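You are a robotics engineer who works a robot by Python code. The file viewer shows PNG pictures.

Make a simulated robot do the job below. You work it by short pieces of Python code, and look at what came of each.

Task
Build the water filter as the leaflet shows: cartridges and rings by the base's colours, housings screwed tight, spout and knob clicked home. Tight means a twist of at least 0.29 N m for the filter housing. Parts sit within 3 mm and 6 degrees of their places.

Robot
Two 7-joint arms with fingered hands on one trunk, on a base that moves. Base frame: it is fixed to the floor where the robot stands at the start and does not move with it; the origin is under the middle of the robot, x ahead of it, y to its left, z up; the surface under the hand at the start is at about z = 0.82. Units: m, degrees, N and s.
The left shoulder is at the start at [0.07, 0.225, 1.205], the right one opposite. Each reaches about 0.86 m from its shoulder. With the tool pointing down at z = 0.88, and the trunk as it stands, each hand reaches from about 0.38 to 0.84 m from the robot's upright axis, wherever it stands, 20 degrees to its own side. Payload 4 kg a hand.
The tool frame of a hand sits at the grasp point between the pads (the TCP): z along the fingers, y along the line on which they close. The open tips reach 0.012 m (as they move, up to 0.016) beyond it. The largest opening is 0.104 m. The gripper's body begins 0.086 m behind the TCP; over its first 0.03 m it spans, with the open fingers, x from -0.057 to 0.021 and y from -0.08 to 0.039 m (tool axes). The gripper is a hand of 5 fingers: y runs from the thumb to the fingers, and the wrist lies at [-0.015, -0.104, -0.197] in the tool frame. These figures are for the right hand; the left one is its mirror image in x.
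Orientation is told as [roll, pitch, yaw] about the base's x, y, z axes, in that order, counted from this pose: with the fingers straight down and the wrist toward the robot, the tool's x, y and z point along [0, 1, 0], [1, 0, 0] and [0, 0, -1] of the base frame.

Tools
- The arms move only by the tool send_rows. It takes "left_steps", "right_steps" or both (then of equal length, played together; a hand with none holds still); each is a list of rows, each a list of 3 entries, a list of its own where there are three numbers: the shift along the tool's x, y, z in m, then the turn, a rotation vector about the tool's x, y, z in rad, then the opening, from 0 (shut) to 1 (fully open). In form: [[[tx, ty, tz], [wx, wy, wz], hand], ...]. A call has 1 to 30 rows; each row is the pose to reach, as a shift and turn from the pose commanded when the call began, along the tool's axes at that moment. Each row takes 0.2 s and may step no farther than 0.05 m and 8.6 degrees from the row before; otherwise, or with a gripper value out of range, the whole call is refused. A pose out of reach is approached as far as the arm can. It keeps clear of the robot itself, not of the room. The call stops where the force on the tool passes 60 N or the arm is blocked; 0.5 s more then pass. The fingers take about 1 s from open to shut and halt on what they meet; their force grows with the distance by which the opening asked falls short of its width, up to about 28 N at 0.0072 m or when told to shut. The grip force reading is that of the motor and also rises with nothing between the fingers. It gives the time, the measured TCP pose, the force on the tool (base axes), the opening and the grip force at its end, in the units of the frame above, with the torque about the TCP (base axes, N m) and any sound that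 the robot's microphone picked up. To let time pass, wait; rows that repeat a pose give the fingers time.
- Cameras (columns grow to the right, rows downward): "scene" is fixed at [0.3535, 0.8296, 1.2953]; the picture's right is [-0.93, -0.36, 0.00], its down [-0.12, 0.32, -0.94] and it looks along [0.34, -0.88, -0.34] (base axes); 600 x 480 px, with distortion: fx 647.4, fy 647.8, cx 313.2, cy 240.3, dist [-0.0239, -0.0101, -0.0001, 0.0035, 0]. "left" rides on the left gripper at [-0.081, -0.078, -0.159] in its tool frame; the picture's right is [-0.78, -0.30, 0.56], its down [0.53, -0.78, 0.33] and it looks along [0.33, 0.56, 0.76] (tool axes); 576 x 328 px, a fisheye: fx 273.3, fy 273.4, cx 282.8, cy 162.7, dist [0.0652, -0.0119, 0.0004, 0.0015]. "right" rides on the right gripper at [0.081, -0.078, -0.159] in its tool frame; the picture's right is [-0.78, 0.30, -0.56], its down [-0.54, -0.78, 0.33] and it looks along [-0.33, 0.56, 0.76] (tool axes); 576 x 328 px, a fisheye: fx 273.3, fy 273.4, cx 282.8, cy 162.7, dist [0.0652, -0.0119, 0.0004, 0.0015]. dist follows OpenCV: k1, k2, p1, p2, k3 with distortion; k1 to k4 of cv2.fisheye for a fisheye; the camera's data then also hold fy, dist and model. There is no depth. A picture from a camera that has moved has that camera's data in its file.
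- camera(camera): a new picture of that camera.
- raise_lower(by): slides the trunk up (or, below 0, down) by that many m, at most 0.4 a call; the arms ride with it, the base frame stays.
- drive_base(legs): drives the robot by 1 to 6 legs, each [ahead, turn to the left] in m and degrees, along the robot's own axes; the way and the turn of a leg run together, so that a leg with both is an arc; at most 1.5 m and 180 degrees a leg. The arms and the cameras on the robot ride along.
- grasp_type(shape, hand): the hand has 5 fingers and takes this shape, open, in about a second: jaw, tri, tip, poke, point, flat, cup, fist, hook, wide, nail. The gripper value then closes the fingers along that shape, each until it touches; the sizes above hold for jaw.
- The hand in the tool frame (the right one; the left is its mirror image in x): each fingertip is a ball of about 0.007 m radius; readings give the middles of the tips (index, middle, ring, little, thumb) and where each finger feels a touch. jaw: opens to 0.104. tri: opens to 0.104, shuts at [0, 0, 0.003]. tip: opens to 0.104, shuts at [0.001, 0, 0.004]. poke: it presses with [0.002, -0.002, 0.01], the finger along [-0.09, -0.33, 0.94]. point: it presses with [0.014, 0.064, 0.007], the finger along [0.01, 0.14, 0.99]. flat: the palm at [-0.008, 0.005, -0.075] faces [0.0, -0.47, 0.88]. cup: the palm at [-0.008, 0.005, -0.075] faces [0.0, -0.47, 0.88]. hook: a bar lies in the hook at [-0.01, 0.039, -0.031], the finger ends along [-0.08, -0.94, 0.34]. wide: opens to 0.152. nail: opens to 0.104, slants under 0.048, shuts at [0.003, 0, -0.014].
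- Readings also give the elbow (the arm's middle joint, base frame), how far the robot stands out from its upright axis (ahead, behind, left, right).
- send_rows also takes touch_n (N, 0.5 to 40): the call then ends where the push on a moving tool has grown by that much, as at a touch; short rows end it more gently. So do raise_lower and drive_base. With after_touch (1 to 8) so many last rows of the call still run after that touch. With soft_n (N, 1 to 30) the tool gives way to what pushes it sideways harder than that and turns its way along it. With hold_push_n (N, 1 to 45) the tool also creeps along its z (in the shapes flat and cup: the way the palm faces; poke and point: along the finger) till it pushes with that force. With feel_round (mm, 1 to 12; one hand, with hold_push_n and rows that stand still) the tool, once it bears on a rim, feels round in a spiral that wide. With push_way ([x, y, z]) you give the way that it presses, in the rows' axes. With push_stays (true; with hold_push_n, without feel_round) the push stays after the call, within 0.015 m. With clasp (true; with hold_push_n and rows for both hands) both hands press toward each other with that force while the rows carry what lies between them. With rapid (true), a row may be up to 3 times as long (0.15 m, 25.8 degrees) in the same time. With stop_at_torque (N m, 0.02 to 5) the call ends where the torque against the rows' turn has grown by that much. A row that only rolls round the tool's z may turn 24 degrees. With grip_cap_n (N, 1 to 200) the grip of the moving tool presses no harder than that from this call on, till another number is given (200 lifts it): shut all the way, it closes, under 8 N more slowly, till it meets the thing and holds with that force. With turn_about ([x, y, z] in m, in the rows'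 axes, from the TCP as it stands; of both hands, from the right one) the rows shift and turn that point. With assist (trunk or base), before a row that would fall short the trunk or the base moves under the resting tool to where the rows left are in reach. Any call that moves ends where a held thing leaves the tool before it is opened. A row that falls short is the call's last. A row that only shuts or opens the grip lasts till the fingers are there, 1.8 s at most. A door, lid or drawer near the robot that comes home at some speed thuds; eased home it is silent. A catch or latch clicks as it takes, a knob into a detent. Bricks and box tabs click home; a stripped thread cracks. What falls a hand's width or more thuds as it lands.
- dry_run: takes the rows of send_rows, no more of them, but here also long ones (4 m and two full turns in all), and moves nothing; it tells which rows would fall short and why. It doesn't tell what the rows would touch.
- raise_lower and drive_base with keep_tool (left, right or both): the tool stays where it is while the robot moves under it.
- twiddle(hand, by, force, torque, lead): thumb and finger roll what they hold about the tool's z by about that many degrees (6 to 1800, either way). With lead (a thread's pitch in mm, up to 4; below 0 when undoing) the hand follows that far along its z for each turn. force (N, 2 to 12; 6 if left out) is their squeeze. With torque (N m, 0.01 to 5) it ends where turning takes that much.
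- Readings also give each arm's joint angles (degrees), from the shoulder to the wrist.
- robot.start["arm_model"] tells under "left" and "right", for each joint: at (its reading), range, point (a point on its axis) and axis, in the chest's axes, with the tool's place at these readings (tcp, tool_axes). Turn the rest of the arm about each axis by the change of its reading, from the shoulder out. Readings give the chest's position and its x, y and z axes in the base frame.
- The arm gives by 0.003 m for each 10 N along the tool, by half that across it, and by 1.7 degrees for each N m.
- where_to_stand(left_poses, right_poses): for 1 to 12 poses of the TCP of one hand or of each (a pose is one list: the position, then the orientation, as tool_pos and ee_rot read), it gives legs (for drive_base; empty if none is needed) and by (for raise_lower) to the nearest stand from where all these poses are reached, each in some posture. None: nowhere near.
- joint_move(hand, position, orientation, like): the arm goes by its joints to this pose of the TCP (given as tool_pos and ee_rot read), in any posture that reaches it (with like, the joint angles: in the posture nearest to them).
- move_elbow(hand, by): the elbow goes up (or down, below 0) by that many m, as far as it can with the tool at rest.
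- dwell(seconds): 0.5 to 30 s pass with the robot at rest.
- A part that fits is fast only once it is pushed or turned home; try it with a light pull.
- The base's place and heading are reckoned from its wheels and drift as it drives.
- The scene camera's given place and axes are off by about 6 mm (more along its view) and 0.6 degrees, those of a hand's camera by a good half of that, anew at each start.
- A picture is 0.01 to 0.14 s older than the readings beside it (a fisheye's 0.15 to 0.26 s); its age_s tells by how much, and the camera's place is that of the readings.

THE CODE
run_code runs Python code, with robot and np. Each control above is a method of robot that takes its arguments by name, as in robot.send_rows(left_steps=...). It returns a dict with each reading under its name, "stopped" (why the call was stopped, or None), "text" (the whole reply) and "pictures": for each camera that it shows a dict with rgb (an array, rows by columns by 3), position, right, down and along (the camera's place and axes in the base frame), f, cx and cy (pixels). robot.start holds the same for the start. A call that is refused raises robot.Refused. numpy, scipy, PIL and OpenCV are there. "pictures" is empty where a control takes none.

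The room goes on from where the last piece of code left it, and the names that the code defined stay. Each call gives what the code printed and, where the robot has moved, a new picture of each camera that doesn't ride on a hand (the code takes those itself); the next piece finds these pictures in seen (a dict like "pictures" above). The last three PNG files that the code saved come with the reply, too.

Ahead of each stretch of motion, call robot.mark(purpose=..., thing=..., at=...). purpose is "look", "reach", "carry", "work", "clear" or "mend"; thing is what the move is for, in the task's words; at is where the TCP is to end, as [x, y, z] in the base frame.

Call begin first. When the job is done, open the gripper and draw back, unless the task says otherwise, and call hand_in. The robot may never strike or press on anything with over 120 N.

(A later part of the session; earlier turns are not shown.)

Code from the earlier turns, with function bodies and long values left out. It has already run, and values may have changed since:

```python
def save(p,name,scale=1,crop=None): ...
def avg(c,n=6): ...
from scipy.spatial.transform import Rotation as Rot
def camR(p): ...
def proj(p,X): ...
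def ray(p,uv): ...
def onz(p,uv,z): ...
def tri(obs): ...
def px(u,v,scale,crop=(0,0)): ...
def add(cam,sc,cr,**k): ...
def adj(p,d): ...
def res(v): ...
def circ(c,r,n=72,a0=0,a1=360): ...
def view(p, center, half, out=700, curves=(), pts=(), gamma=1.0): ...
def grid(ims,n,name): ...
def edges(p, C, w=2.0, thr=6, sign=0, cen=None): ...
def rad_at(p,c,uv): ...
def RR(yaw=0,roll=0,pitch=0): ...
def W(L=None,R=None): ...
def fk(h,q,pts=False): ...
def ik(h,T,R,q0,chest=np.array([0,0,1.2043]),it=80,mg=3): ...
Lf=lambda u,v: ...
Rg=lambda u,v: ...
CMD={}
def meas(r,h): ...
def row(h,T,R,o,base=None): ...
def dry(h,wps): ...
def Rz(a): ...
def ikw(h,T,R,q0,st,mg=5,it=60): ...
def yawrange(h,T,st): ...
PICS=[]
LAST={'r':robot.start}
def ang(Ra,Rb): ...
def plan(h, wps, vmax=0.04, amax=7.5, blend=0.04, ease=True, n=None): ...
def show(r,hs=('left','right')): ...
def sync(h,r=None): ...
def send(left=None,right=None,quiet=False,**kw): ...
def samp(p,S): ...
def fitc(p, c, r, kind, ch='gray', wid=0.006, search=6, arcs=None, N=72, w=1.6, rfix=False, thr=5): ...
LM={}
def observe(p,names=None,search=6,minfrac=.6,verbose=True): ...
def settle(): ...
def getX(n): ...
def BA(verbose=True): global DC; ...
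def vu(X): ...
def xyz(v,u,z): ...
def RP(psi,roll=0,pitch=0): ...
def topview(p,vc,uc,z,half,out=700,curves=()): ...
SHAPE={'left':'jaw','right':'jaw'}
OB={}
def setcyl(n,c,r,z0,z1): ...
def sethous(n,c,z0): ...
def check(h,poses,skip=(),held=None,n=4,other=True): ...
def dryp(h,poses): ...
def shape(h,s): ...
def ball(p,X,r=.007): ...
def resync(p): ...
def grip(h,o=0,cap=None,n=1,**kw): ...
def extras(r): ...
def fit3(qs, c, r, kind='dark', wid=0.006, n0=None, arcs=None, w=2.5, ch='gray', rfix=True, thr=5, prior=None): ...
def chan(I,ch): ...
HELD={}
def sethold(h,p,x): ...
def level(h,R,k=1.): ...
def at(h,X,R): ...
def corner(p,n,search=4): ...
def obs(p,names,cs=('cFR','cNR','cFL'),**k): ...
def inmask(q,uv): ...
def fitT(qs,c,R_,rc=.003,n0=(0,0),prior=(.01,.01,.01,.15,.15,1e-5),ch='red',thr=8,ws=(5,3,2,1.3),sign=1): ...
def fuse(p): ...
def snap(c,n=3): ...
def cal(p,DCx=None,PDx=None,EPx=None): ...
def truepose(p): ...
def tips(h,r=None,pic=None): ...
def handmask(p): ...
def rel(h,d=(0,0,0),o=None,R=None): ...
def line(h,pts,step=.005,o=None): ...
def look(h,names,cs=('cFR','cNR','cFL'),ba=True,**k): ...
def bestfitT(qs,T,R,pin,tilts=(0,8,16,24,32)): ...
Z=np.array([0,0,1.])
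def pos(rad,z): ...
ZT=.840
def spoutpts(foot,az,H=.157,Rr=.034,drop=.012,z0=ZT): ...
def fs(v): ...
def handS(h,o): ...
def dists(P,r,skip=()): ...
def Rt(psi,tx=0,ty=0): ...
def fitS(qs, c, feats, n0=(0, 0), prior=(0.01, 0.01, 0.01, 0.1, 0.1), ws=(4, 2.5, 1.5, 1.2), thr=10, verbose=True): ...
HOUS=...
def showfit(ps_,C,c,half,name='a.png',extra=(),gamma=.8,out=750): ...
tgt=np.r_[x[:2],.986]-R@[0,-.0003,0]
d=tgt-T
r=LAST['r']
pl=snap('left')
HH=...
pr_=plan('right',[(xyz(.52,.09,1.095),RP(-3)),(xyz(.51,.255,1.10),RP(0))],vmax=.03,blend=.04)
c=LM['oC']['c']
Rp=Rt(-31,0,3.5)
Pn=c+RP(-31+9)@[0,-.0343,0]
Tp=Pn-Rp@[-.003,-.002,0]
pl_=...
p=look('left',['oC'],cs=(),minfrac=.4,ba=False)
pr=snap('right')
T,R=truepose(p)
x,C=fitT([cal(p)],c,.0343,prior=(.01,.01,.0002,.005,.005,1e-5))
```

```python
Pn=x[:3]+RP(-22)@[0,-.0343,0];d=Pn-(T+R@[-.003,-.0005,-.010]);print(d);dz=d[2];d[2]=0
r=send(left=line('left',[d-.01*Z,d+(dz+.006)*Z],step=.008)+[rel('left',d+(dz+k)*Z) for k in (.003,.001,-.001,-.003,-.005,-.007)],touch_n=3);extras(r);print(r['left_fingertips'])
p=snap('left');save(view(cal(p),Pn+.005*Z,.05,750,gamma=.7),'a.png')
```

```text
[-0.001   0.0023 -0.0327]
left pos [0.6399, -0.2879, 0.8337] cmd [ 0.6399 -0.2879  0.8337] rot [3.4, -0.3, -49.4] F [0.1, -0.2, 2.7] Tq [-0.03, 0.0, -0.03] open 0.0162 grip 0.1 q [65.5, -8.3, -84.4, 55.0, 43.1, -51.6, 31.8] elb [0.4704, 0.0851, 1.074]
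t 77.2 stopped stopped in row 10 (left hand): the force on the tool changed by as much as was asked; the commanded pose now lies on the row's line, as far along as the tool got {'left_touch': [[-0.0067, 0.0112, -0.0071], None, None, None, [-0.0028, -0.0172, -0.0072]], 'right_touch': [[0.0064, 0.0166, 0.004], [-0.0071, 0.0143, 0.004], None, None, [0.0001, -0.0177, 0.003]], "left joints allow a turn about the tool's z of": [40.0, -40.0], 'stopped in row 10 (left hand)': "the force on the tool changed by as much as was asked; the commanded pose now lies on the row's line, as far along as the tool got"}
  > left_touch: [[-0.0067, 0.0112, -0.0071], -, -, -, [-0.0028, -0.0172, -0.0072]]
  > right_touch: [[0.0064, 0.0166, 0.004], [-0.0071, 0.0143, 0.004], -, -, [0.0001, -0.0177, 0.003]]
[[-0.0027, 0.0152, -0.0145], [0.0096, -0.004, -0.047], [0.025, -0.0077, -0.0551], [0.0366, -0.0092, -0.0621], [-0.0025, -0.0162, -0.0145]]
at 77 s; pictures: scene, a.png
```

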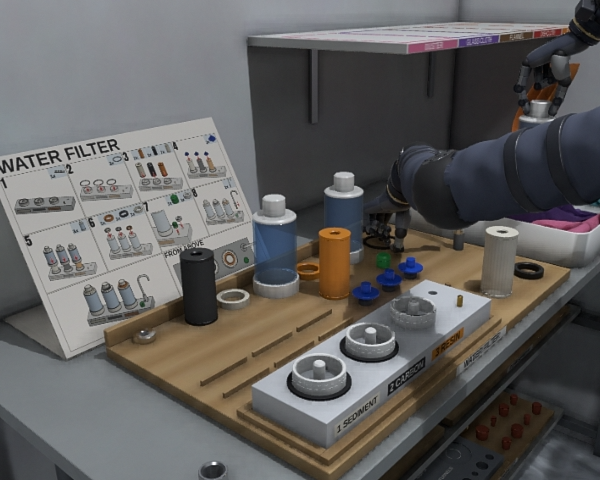

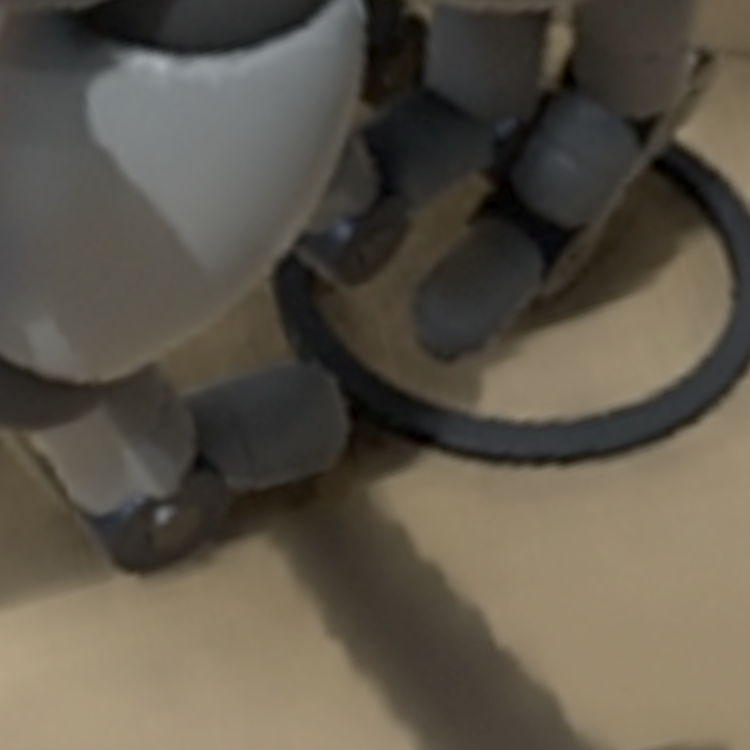

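```python
LM['oC']['gone']=True
r=grip('left',0,cap=5,hold_push_n=3);extras(r)
robot.mark(purpose='carry',thing='third O-ring to the right thread of the base',at=[.49,.08,.90])
r=send(left=line('left',[[0,0,.024]],step=.008));extras(r)
p=look('left',[],cs=());r=LAST['r'];print(r['left_fingertips'],r['left_opening'],r.get('left_touch'));ps=snap('scene')
T,R=truepose(p);out=bestfitT([cal(p),cal(ps)],T,R,np.array([-.0025,-.0027,-.010]),tilts=(0,8,16));x,C=out[1];print(R.T@(x[:3]-T))
showfit([p,ps],C,x[:3],.06,gamma=.7)
```

```text
left pos [0.6397, -0.2876, 0.8339] cmd [ 0.6397 -0.2876  0.8339] rot [3.4, -0.4, -49.4] F [0.9, 0.0, 2.8] Tq [-0.05, 0.0, 0.0] open 0.0067 grip 0.1 q [65.5, -8.2, -84.4, 55.3, 43.0, -51.7, 31.9] elb [0.4704, 0.0851, 1.074]
t 77.9 stopped None {'left_touch': [[-0.0073, 0.0122, -0.0068], None, None, None, None], 'right_touch': [[0.0075, 0.0156, 0.0036], [-0.0071, 0.0156, 0.0036], None, None, [0.0, -0.0182, 0.0035]], "left joints allow a turn about the tool's z of": [40.0, -40.0]}
tips [[-0.0041, 0.0083, -0.0137], [0.0096, -0.004, -0.047], [0.025, -0.0077, -0.0551], [0.0366, -0.0092, -0.0621], [-0.0018, -0.0113, -0.0155]]
  > left_touch: [[-0.0073, 0.0122, -0.0068], -, -, -, -]
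  > right_touch: [[0.0075, 0.0156, 0.0036], [-0.0071, 0.0156, 0.0036], -, -, [0.0, -0.0182, 0.0035]]
left pos [0.6401, -0.2866, 0.8546] cmd [ 0.6397 -0.2876  0.8579] rot [3.3, -0.2, -49.3] F [0.3, -0.2, -0.1] Tq [0.01, -0.03, -0.05] open 0.0 grip 4.8 q [67.9, -7.3, -84.7, 58.1, 44.8, -54.0, 33.1] elb [0.4795, 0.0936, 1.0885]
t 79.1 stopped None {'left_touch': [[-0.0008, 0.0001, -0.008], None, None, None, [0.0013, -0.0052, -0.008]], 'right_touch': [[0.006, 0.016, 0.0041], [-0.0071, 0.0149, 0.0046], None, None, [0.0002, -0.0181, 0.0027]], "left joints allow a turn about the tool's z of": [50.0, -40.0]}
  > left_touch: [[-0.0008, 0.0001, -0.008], -, -, -, [0.0013, -0.0052, -0.008]]
  > right_touch: [[0.006, 0.016, 0.0041], [-0.0071, 0.0149, 0.0046], -, -, [0.0002, -0.0181, 0.0027]]
true-cmd [-0.4  1.7 -2.5] [0.12 0.12 0.14] PD [0. 0. 0. 0. 0. 0.]
[[-0.0036, 0.0056, -0.0125], [0.0092, -0.0027, -0.056], [0.0245, -0.0058, -0.0627], [0.0376, -0.0056, -0.0694], [-0.0024, -0.0091, -0.0148]] 0.0 [[0.0008, -0.0008, -0.008], None, None, None, [0.0012, -0.0051, -0.0073]]
fitT [ 0.6589 -0.31    0.8613] tilt [5.3 0.7] r 0.0343 n [44, 42, 66, 66] med 0.24
fitT [ 0.6589 -0.3099  0.8613] tilt [5.3 0.7] r 0.0343 n [44, 43, 65, 66] med 0.22
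fitT [ 0.6626 -0.3134  0.8511] tilt [20.4  2.4] r 0.0343 n [21, 11, 66, 67] med 0.4
[-0.0004  0.031  -0.0059]
at 80 s; pictures: scene, a.png
```

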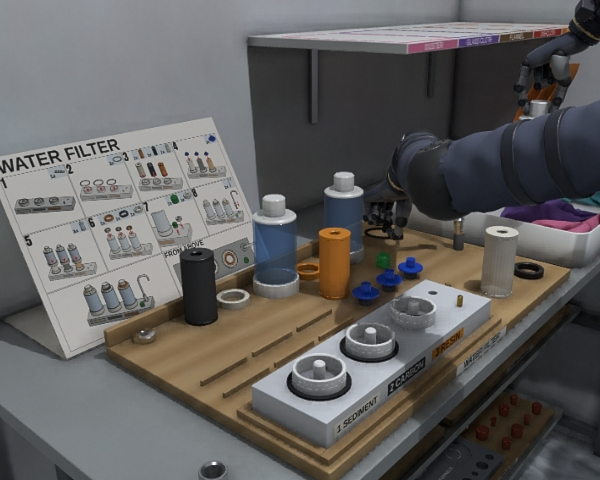

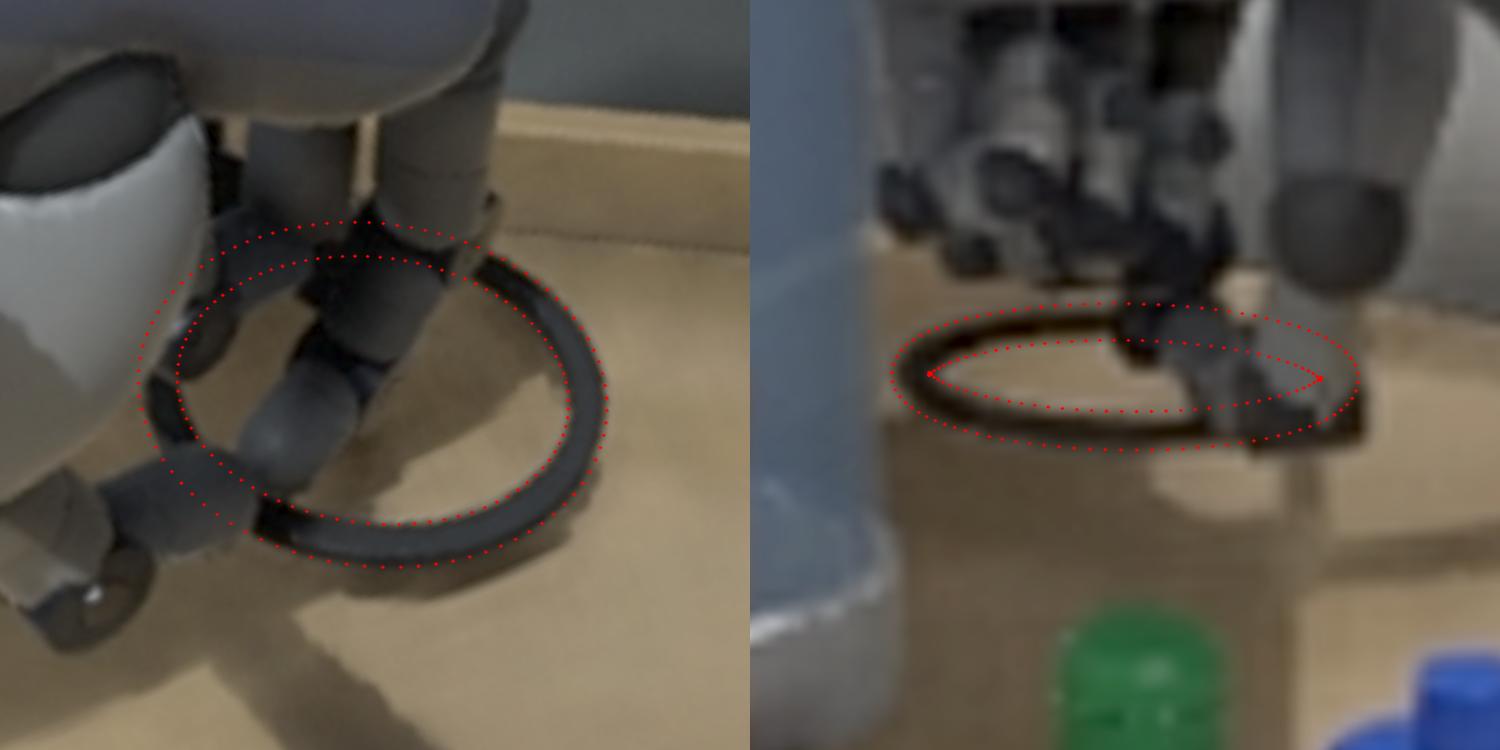

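```python
sethold('left',p,x)
RH=np.array([[.0343*np.cos(a),.031+.0343*np.sin(a),-.006,.004] for a in np.linspace(0,6.28,20)])
c=LM['p3']['c'];R=Rt(-45,0,1.5);T=at('left',[c[0],c[1],.916],R)
pp=plan('left',[(xyz(.655,.052,.905),Rp),(xyz(.53,-.05,.935),Rt(-38,0,2)),(T+[0,0,.022],R),(T,R)],vmax=.035,amax=6,blend=.035);check('left',pp,held=RH,n=6)
if dryp('left',pp):
    send(left=pp);p=look('left',['hole','cap2','cap3','cartW'],minfrac=.55);ps=snap('scene');save(p,'l.png',2.5)
    T,R=truepose(p);n=R@HELD['left'][1];n0=np.cross([0,0,1],n)[:2]
    x,C=fitT([cal(p),cal(ps)],T+R@HELD['left'][0],.0343,n0=n0);print(R.T@(x[:3]-T),'off',(x[:2]-c[:2])*1000)
    showfit([p,ps],C,x[:3],.06,extra=[circ(c,.0283),circ(LM['p3T']['c'],.0064,20)])
```

```text
held (array([-0.0004,  0.031 , -0.0059]), array([ 0.0081,  0.0823, -0.9966]))
clearance [('p3', 6, 'row14', 's33'), ('hB', 16, 'row0', 's17'), ('spout', 30, 'row0', 's24'), ('base', 30, 'row14', 's36'), ('hBk', 32, 'row0', 's17'), ('p2', 32, 'row14', 's43')]
dry: every row is in reach
left pos [0.4996, 0.0859, 0.9071] cmd [0.5012 0.0841 0.9102] rot [1.5, 0.1, -63.2] F [0.0, 0.2, -0.5] Tq [0.0, -0.03, 0.02] open 0.0 grip 5.1 q [65.1, 68.8, -84.9, 133.6, 59.3, -47.6, 17.0] elb [0.3664, 0.4701, 1.1496]
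t 83.0 stopped None {'left_touch': [[-0.0028, -0.0014, -0.0091], None, None, None, [-0.0022, -0.0043, -0.0063]], 'right_touch': [[0.0073, 0.0145, 0.0032], [-0.0078, 0.0145, 0.0038], None, None, [0.0002, -0.0183, 0.0028]], "left joints allow a turn about the tool's z of": [210.0, -80.0]}
64 left hole d=[ 0.  -0.5] r=6.6 f=1.00 | cap2 d=[-0.8  0.4] r=21.3 f=0.71 | cap3 d=[-0.8  0.8] r=21.4 f=0.62
  corners [('cFR', array([-0. , -0.2])), ('cNR', array([-0.1, -0.4])), ('cFL', None)]
true-cmd [-1.1  2.3 -1.9] [ 0.03 -0.02  0.29] PD [ 0.   0.3  0.1 -0.8 -0.8 -0.2]
fitT [0.5135 0.0626 0.9191] tilt [ 2.  -0.6] r 0.0343 n [23, 19, 30, 39] med 0.3
[ 0.0016  0.0273 -0.0107] off [-1.0033  6.4637]
at 84 s; pictures: scene, l.png, a.png
```

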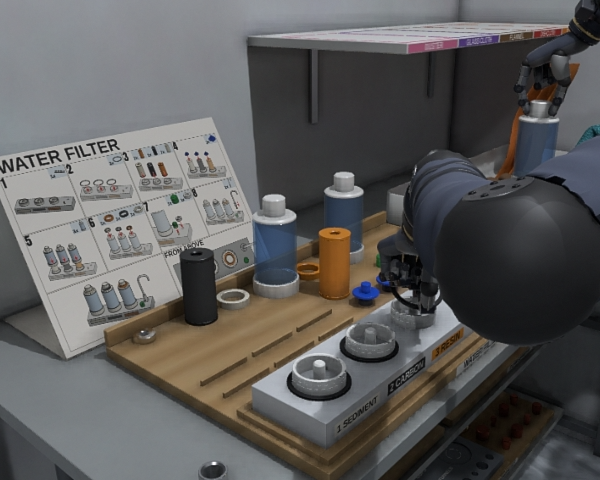

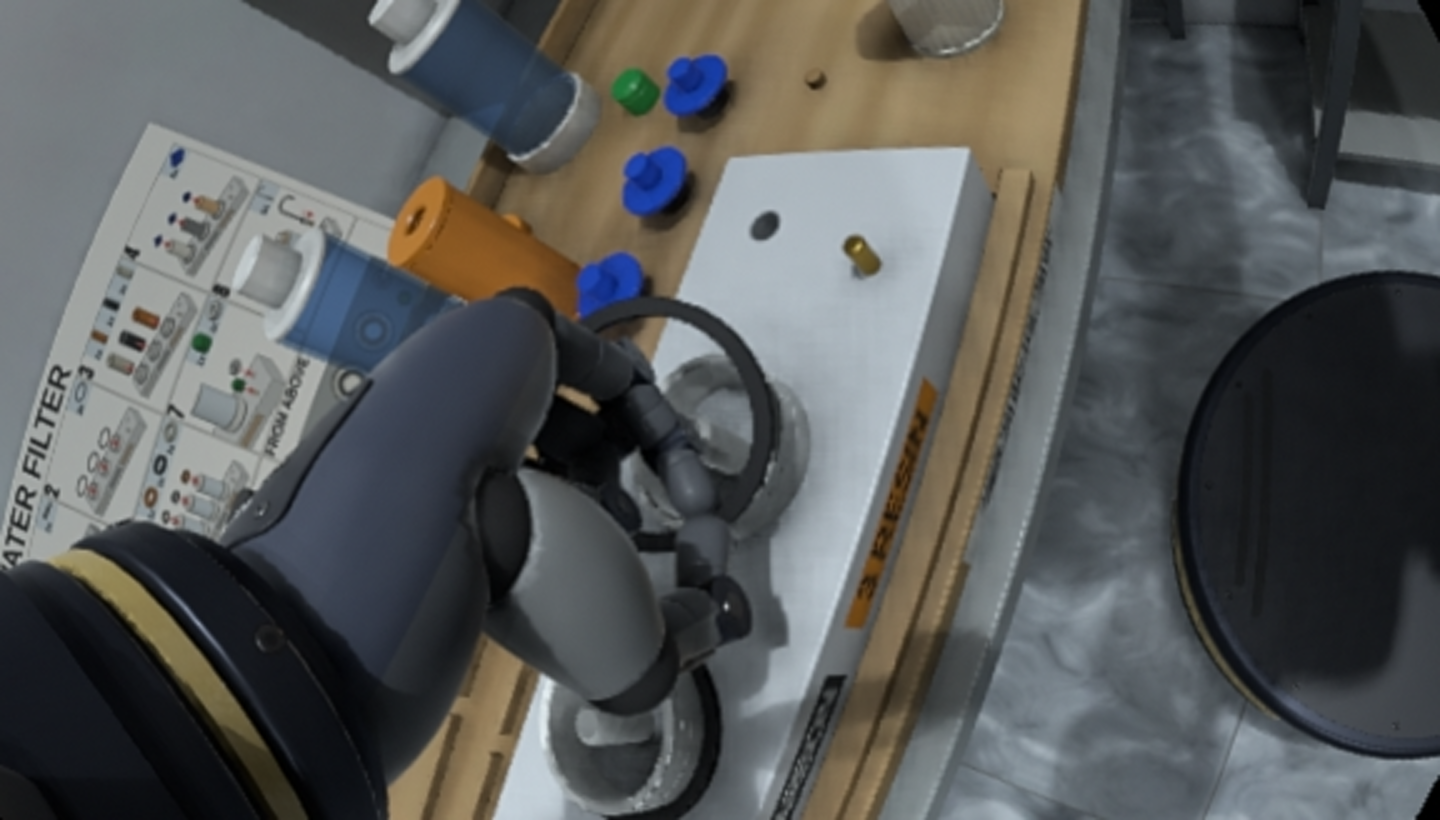

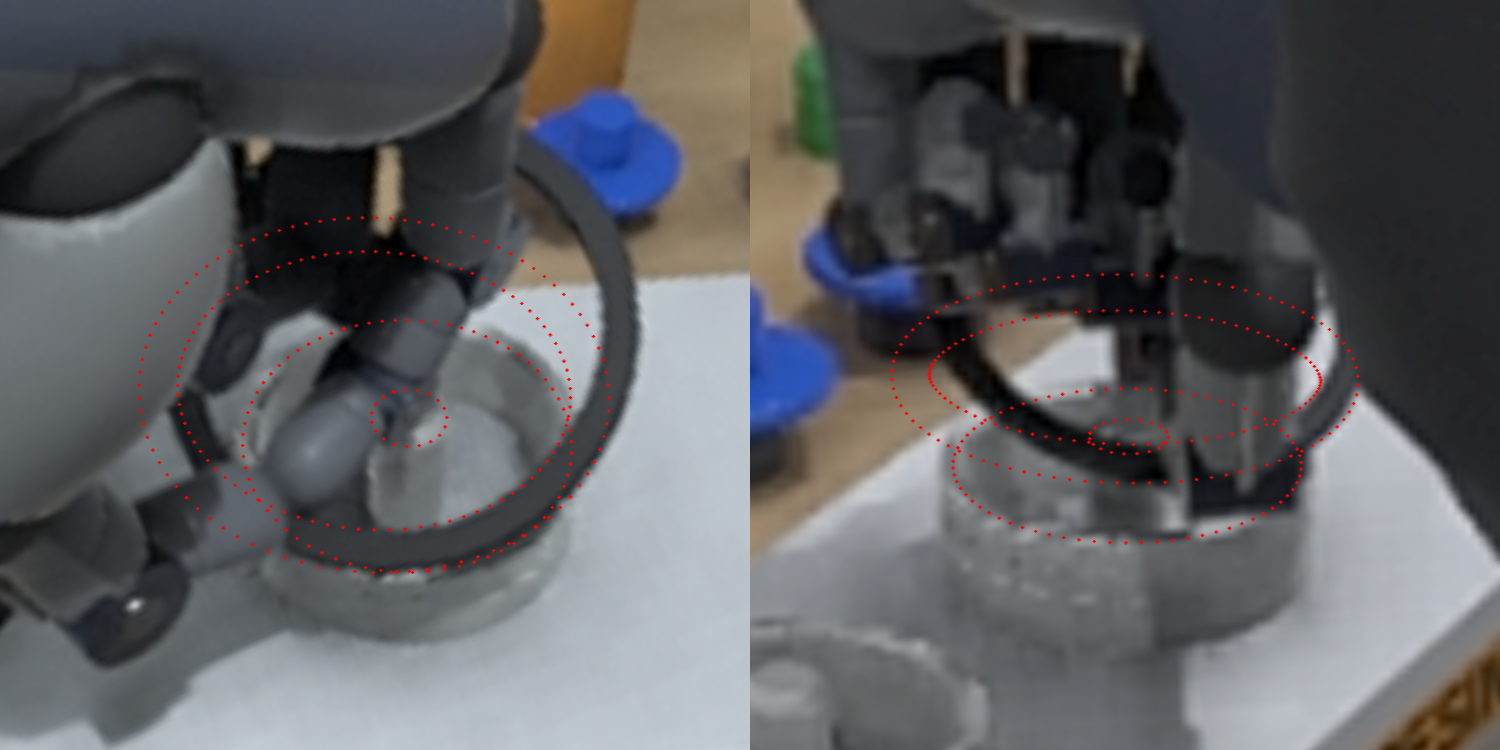

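```python
p=snap('left');handmask(p);ps=snap('scene');obs(p,['hole'],minfrac=.55);BA(False);print(p['T'],PICS[64]['T'])
T,R=truepose(p);out=bestfitT([cal(p),cal(ps)],T,R,np.array([-.0025,-.0027,-.009]),tilts=(-10,-17,-24));x,C=out[1];print(R.T@(x[:3]-T),'off',(x[:2]-c[:2])*1000)
def lowinfo(x,c):
    n=Rot.from_rotvec([x[3],x[4],0]).as_matrix()[:,2];lo=np.r_[n[:2],0];lo/=np.linalg.norm(lo);tl=np.arccos(n[2]);low=x[:3]+.0343*(lo*np.cos(tl)-Z*np.sin(tl))
    print('low dir',lo,'tilt',np.degrees(tl).round(1),'low radial',((low-c)@lo).round(4),'z',low[2].round(4),'side',np.cross(lo,x[:3]-c)[2].round(4));return lo,tl,low
lo,tl,low=lowinfo(x,c)
showfit([p,ps],C,x[:3],.06,extra=[circ(c,.0283),circ(LM['p3T']['c'],.0064,20)])
```

```text
66 left hole d=[-0.1 -0.3] r=6.6 f=1.00
  corners [('cFR', array([ 0. , -0.1])), ('cNR', array([ 0.1, -0.4])), ('cFL', None)]
[0.5    0.0861 0.9082] [0.5    0.0861 0.9082]
fitT [0.5109 0.061  0.9289] tilt [-13.8 -10.4] r 0.0343 n [31, 26, 33, 45] med 0.39
fitT [0.5104 0.0614 0.9321] tilt [-20.5 -18.1] r 0.0343 n [31, 32, 38, 55] med 0.24
fitT [0.5103 0.0615 0.9323] tilt [-21.  -18.6] r 0.0343 n [31, 34, 38, 57] med 0.26
[-0.0014  0.0267 -0.0241] off [-4.1134  5.3066]
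low dir [-0.6629  0.7487  0.    ] tilt 27.4 low radial 0.0372 z 0.9164 side -0.0004
at 84 s; pictures: a.png
```

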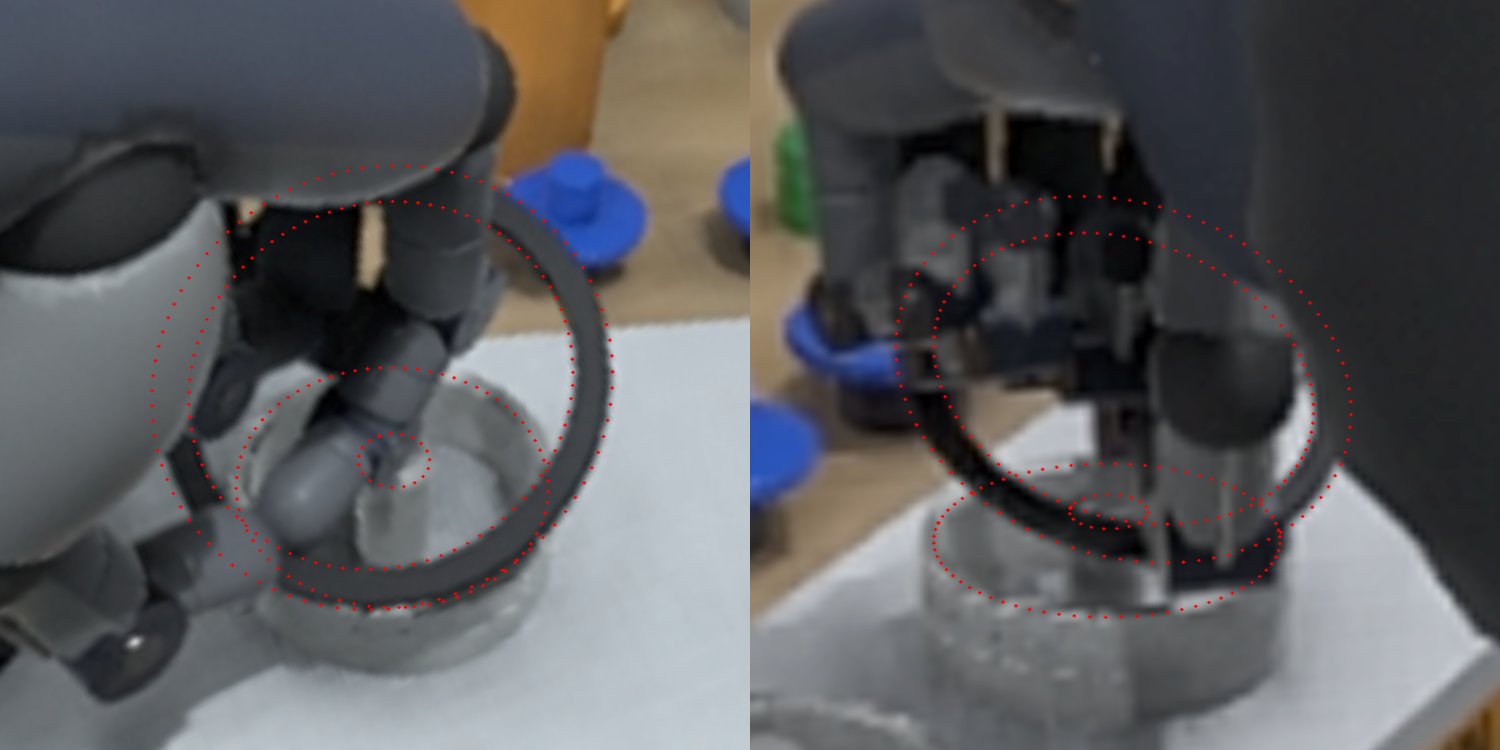

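```python
d=-(np.dot(low-c,lo)-.0332)*lo-np.cross(lo,x[:3]-c)[2]*np.cross(Z,lo);print(d)
r=send(left=line('left',[d-.003*Z,d-.008*Z],step=.005)+[rel('left',d-z*Z) for z in (.010,.0115)],touch_n=2);extras(r)
p=look('left',['hole'],minfrac=.55);ps=snap('scene');print(LAST['r']['left_mean force'],LAST['r'].get('left_touch'))
T,R=truepose(p);x,C=fitT([cal(p),cal(ps)],x[:3]+d-.011*Z,.0343,n0=x[3:5],prior=(.01,.01,.01,.3,.3,1e-5));lo,tl,low=lowinfo(x,c)
showfit([p,ps],C,x[:3],.06,extra=[circ(c,.0283)])
```

```text
[ 0.0023 -0.0033  0.    ]
left pos [0.5022, 0.0816, 0.8982] cmd [0.5035 0.0809 0.8987] rot [1.5, 0.1, -63.2] F [-0.5, -0.4, -0.6] Tq [-0.02, -0.02, 0.01] open 0.0 grip 5.1 q [63.9, 67.4, -85.3, 132.3, 57.4, -47.1, 17.6] elb [0.3734, 0.4724, 1.1441]
t 84.6 stopped None {'left_touch': [[-0.0033, -0.0011, -0.0095], None, None, None, [-0.0029, -0.0057, -0.0064]], 'right_touch': [[0.007, 0.0152, 0.0037], [-0.0072, 0.0153, 0.0043], None, None, [0.0004, -0.0195, 0.0028]], "left joints allow a turn about the tool's z of": [210.0, -80.0]}
  > left_touch: [[-0.0033, -0.0011, -0.0095], -, -, -, [-0.0029, -0.0057, -0.0064]]
  > right_touch: [[0.007, 0.0152, 0.0037], [-0.0072, 0.0153, 0.0043], -, -, [0.0004, -0.0195, 0.0028]]
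68 left hole d=[-0.1 -0.3] r=6.6 f=1.00
  corners [('cFR', array([-0.1, -0.2])), ('cNR', array([ 0.4, -0.4])), ('cFL', None)]
true-cmd [-1.1  1.  -0.4] [0.1  0.02 0.29] PD [ 0.2  0.  -0.2  0.2 -0.  -0.1]
[-0.47, -0.11, -0.12] [[-0.0013, -0.0012, -0.0083], None, None, None, [-0.0006, -0.0056, -0.0073]]
fitT [0.5146 0.0558 0.9202] tilt [-17.5 -24. ] r 0.0343 n [35, 35, 35, 51] med 0.32
low dir [-0.8084  0.5887  0.    ] tilt 29.7 low radial 0.0295 z 0.9032 side 0.0002
at 85 s; pictures: scene, a.png
```

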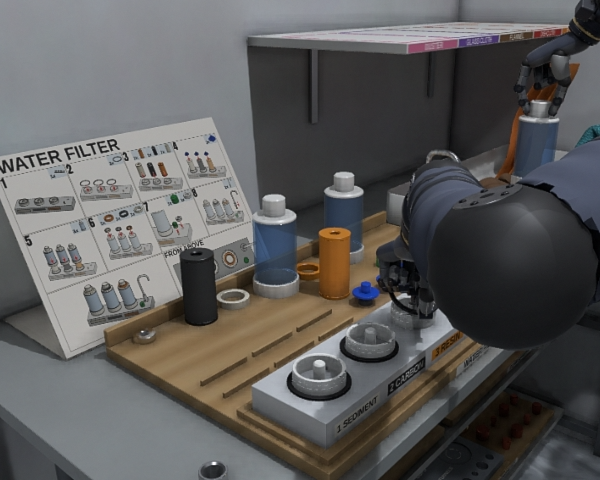

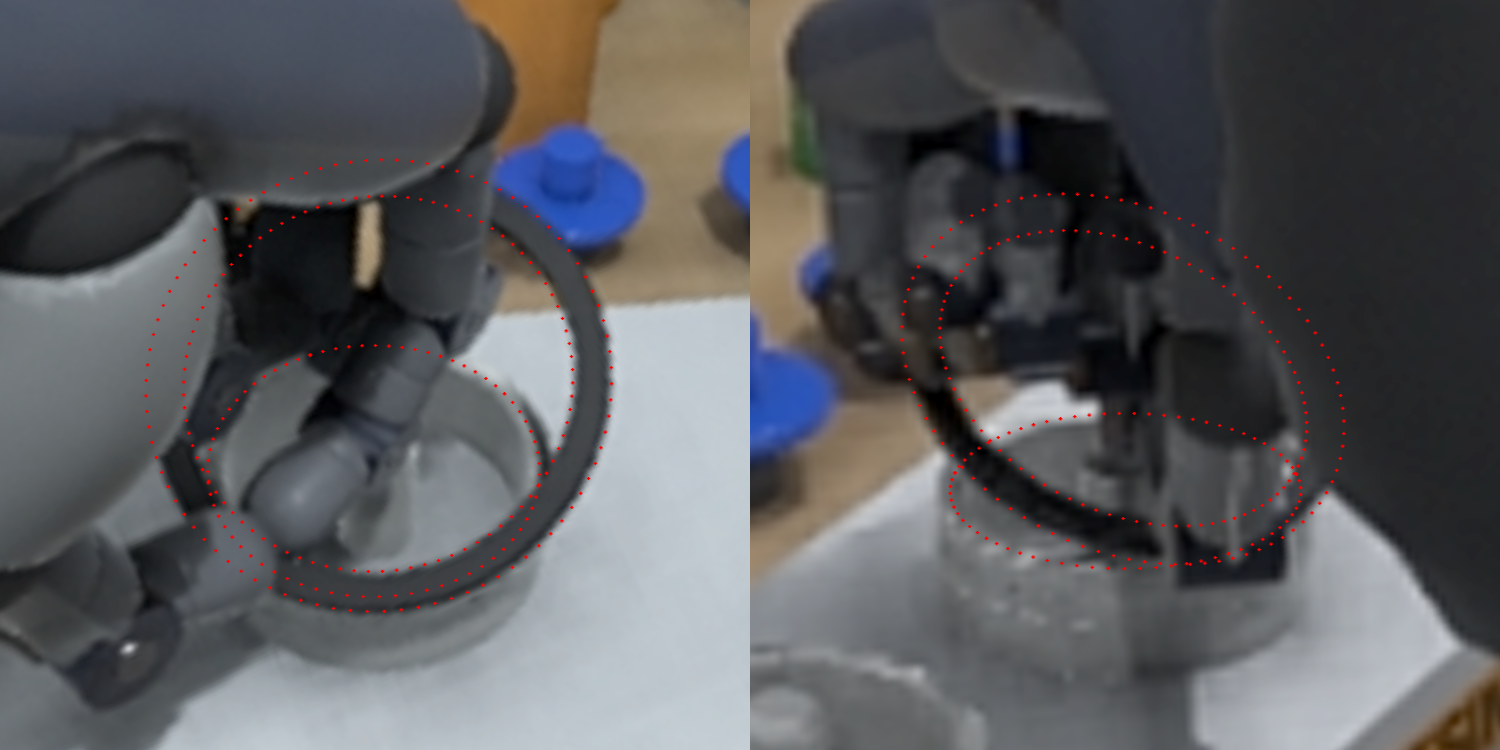

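```python
d=.002*np.array([-.65,.76,0])
robot.mark(purpose='clear',thing='third O-ring on the right collar',at=[.502,.083,.93])
r=send(left=[rel('left',d),rel('left',d),rel('left',d,.15)],quiet=True)
r=send(left=plan('left',[rel('left',[0,0,.04])],vmax=.02))
p=look('left',['hole','p3T'],minfrac=.55);ps=snap('scene');grid([view(cal(q),LM['p3']['c'],.055,750,gamma=.8) for q in (p,ps)],2,'a.png')
```

```text
left pos [0.5, 0.085, 0.9387] cmd [0.5022 0.0824 0.9387] rot [1.5, 0.1, -63.2] F [0.5, -0.3, -0.2] Tq [0.01, -0.03, 0.0] open 0.0156 grip 0.1 q [68.3, 69.1, -82.0, 135.2, 64.5, -51.3, 16.6] elb [0.3654, 0.4803, 1.1579]
t 88.3 stopped None {'right_touch': [[0.0074, 0.0144, 0.0042], [-0.0068, 0.0148, 0.0045], None, None, [0.0001, -0.0193, 0.0031]], "left joints allow a turn about the tool's z of": [210.0, -40.0]}
70 left hole d=[-0.3  0.3] r=6.6 f=1.00 | p3T d=[-0.3  0.3] r=6.9 f=0.96
  corners [('cFR', array([0.3, 0.3])), ('cNR', array([0.6, 0.3])), ('cFL', None)]
true-cmd [-1.5  1.8 -0.4] [ 0.09 -0.01  0.27] PD [ 0.2 -0.2  0.1 -0.3 -0.1  0.3]
at 89 s; pictures: scene, a.png
```

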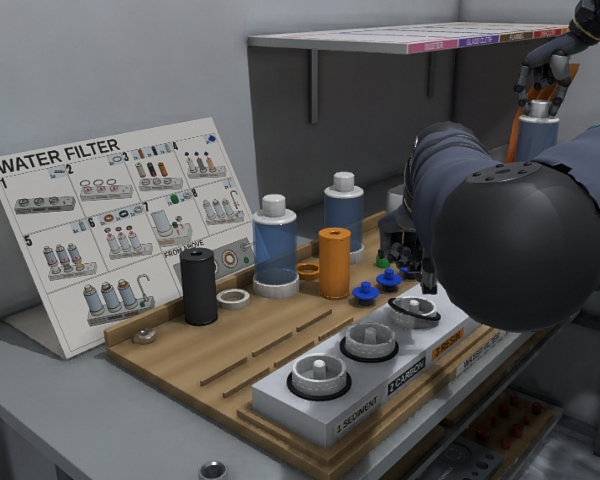

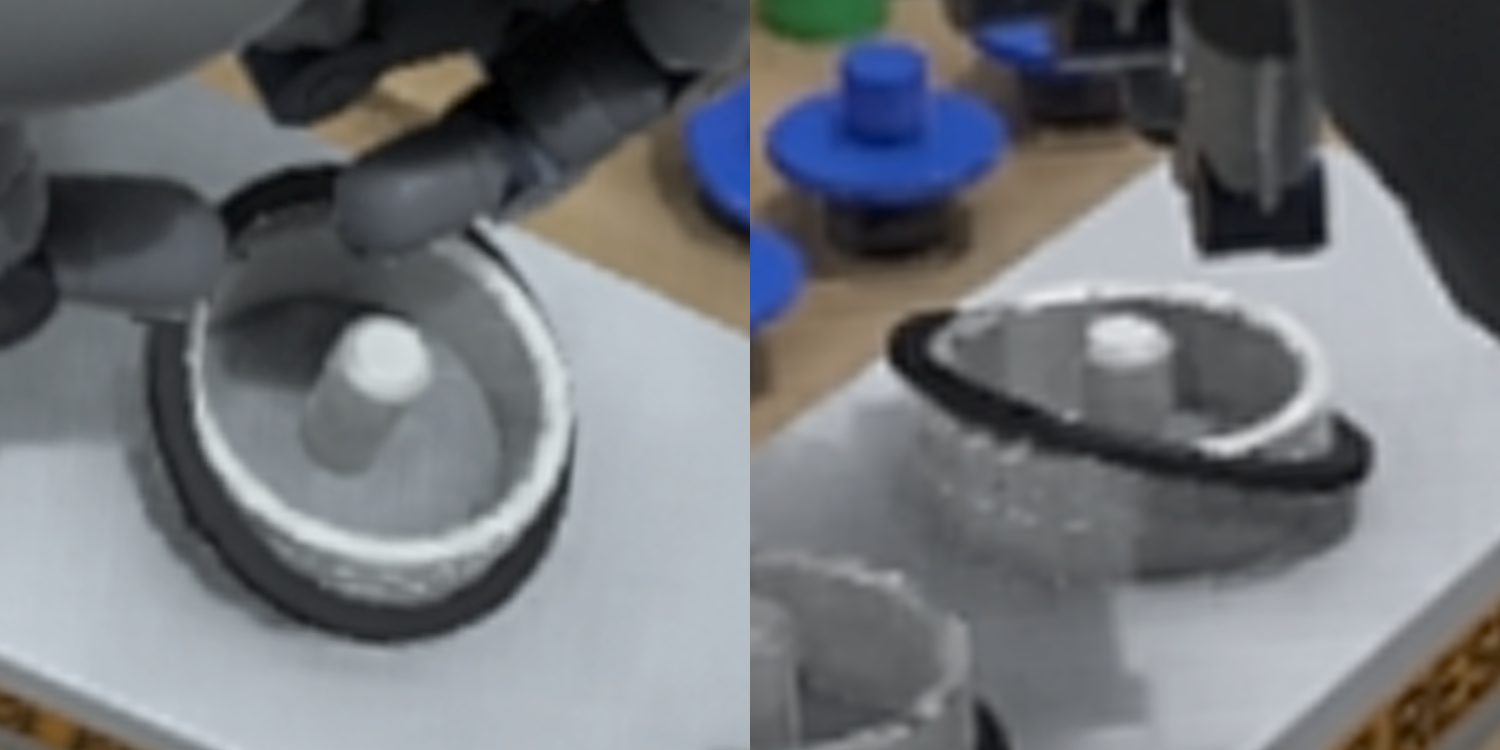

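```python
c=LM['p3']['c']
x,C=fitT([cal(p),cal(ps)],[c[0]-.001,c[1]-.001,.895],.0343,n0=(.26,-.2),prior=(.004,.004,.005,.15,.15,1e-5),ws=(4,2,1.5,1.2),thr=20)
lo,tl,low=lowinfo(x,c);showfit([p,ps],C,x[:3],.055)
Tt,Rt_=truepose(p);err=Tt-CMD['left'][0]
R=RP(-45);bc=np.array([-.0025,.002,.003])
def pos(rad,z): return np.r_[c[:2]+rad*lo[:2],z]-R@bc-err
robot.mark(purpose='mend',thing='cocked O-ring on the right collar',at=pos(.039,.8895).tolist())
shape('left','poke')
pp=plan('left',[(pos(.046,.932),R),(pos(.046,.899),R)],vmax=.025,blend=.012);check('left',pp)
if dryp('left',pp):
    send(left=pp)
    p=look('left',['hole','cap2','cap3'],minfrac=.6);ps=snap('scene');T,R_=truepose(p);b=T+R_@bc;print('ball',b,'radial',(b-c)@lo,'tang',np.cross(lo,b-c)[2])
```

```text
fitT [0.5141 0.0545 0.8952] tilt [ 16.2 -10.9] r 0.0343 n [50, 38, 73, 45] med 0.29
low dir [-0.5572 -0.8304  0.    ] tilt 19.5 low radial 0.0337 z 0.8838 side 0.0006
left poke [[-0.0021, 0.0046, 0.0043], [0.0086, -0.0028, -0.043], [0.0248, -0.007, -0.0492], [0.0374, -0.0077, -0.0548], [-0.0111, 0.0014, -0.0393]] 0.0 [0.5, 0.0849, 0.9388]
clearance [('p3', 10, 'row4', 's0'), ('base', 11, 'row5', 's0'), ('stem', 23, 'row5', 's0'), ('p2', 63, 'row0', 's0')]
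dry: every row is in reach
left pos [0.4923, 0.0174, 0.9017] cmd [0.4915 0.0189 0.9024] rot [0.2, 0.4, -63.2] F [0.7, 0.3, -0.2] Tq [-0.02, -0.02, 0.01] open 0.0 grip 0.0 q [64.3, 54.9, -85.1, 131.5, 51.3, -54.5, 28.9] elb [0.417, 0.4278, 1.1197]
t 92.0 stopped None {'right_touch': [[0.0073, 0.015, 0.0041], [-0.0065, 0.0143, 0.0043], None, None, [-0.0004, -0.0192, 0.003]], "left joints allow a turn about the tool's z of": [210.0, -70.0]}
72 left hole d=[ 1.1 -1.3] r=6.7 f=1.00 | cap2 d=[ 0.9 -1.3] r=21.6 f=0.62 | cap3 d=[ 1.1 -1.7] r=21.4 f=0.64
  corners [('cFR', array([-0.9, -1.1])), ('cNR', array([-1.2, -1.2])), ('cFL', None)]
true-cmd [-0.4 -0.6 -1.2] [ 0.36 -0.11  0.24] PD [-0.6  0.8 -0.5  0.3 -0.1  0.4]
ball [0.4898 0.0154 0.8981] radial 0.04739959651536498 tang 0.0022546346011845936
at 93 s; pictures: scene, a.png
```

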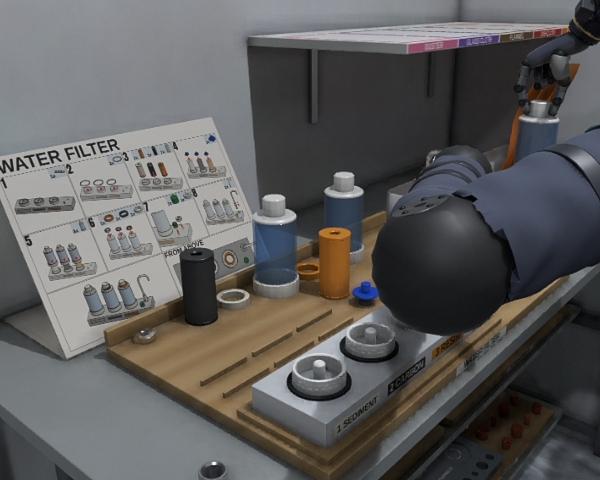

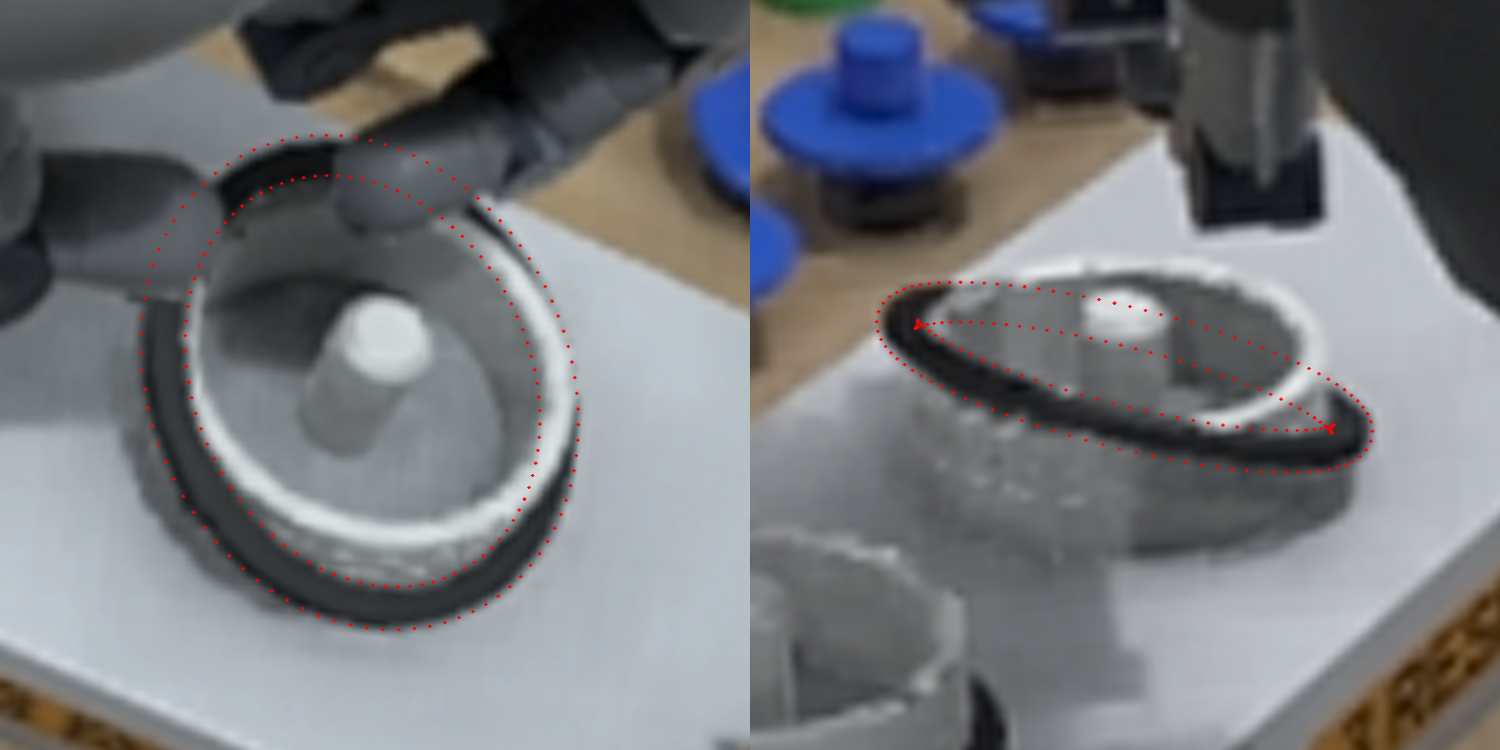

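```python
tg=-.002*np.cross(Z,lo)
r=send(left=line('left',[tg-.003*lo-.0088*Z],step=.005)+[rel('left',tg-k*lo-.0088*Z) for k in (.0045,.006,.0075,.009)],touch_n=4);extras(r)
r=settle();p=snap('left');save(view(cal(p),LM['p3']['c']-.01*Z,.06,750,gamma=.8),'a.png')
```

```text
left pos [0.4917, 0.0257, 0.8926] cmd [0.4917 0.0257 0.8926] rot [0.1, 0.3, -63.4] F [-0.3, -0.8, -0.9] Tq [-0.01, 0.0, -0.03] open 0.0 grip 0.0 q [63.2, 56.4, -85.4, 130.9, 51.2, -52.5, 27.3] elb [0.4121, 0.4313, 1.1191]
t 94.6 stopped stopped in row 6 (left hand): the force on the tool changed by as much as was asked; the commanded pose now lies on the row's line, as far along as the tool got {'left_touch': [[0.0027, 0.0011, 0.0086], None, None, None, None], 'right_touch': [[0.0069, 0.0151, 0.0039], [-0.0069, 0.0154, 0.0036], None, None, [-0.0003, -0.0183, 0.0029]], "left joints allow a turn about the tool's z of": [210.0, -120.0], 'stopped in row 6 (left hand)': "the force on the tool changed by as much as was asked; the commanded pose now lies on the row's line, as far along as the tool got"}
  > left_touch: [[0.0027, 0.0011, 0.0086], -, -, -, -]
  > right_touch: [[0.0069, 0.0151, 0.0039], [-0.0069, 0.0154, 0.0036], -, -, [-0.0003, -0.0183, 0.0029]]
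at 95 s; pictures: scene, a.png
```

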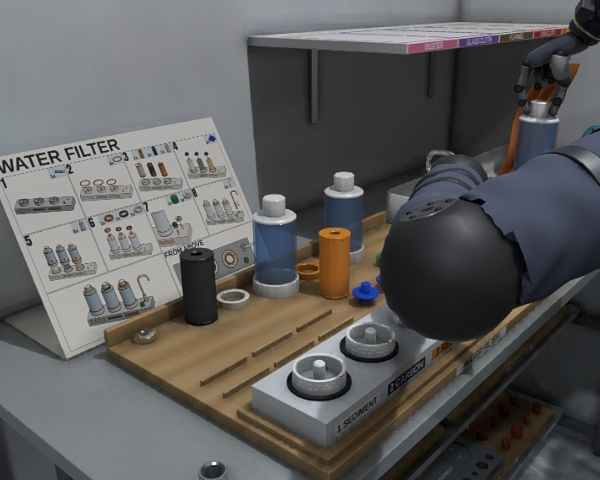

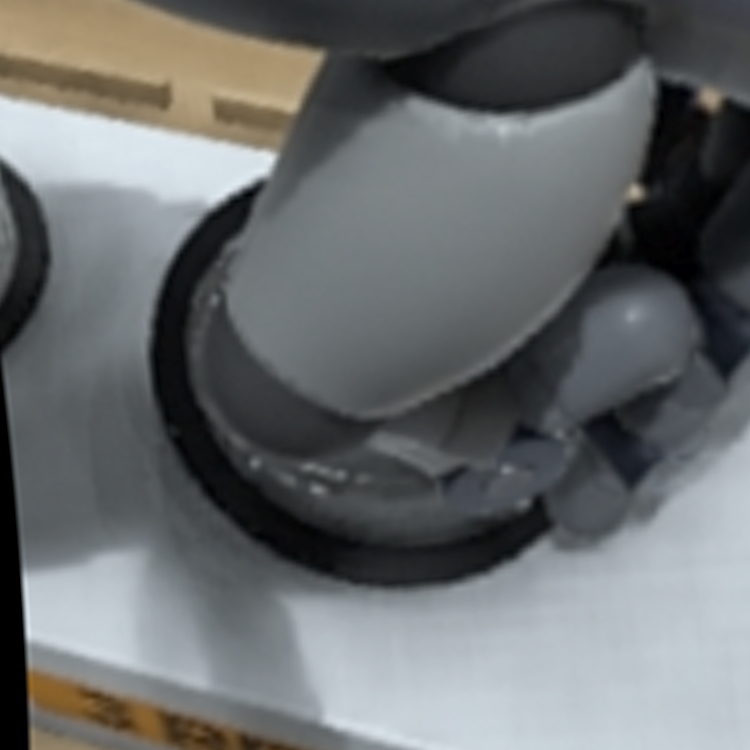

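```python
obs(p,['hole'],minfrac=.6);BA(False);p.pop('mask',None);ps=snap('scene')
xo=x.copy()
def tor(x):
    M=Rot.from_rotvec([x[3],x[4],0]).as_matrix();return x[:3]+circ([0,0,0],.0343)@M.T
flat=np.r_[c[:2],.8836,0,0]
grid([view(cal(p),c-.01*Z,.06,640,[tor(flat)],gamma=.8),view(cal(p),c-.01*Z,.06,640,[tor(xo)],gamma=.8),view(cal(ps),c-.01*Z,.06,640,[],gamma=.8)],3,'a.png')
```

```text
74 left hole d=[-0.3 -0.5] r=6.7 f=1.00
  corners [('cFR', array([ 0.4, -0.5])), ('cNR', array([ 0. , -0.4])), ('cFL', None)]
at 95 s; pictures: a.png
```

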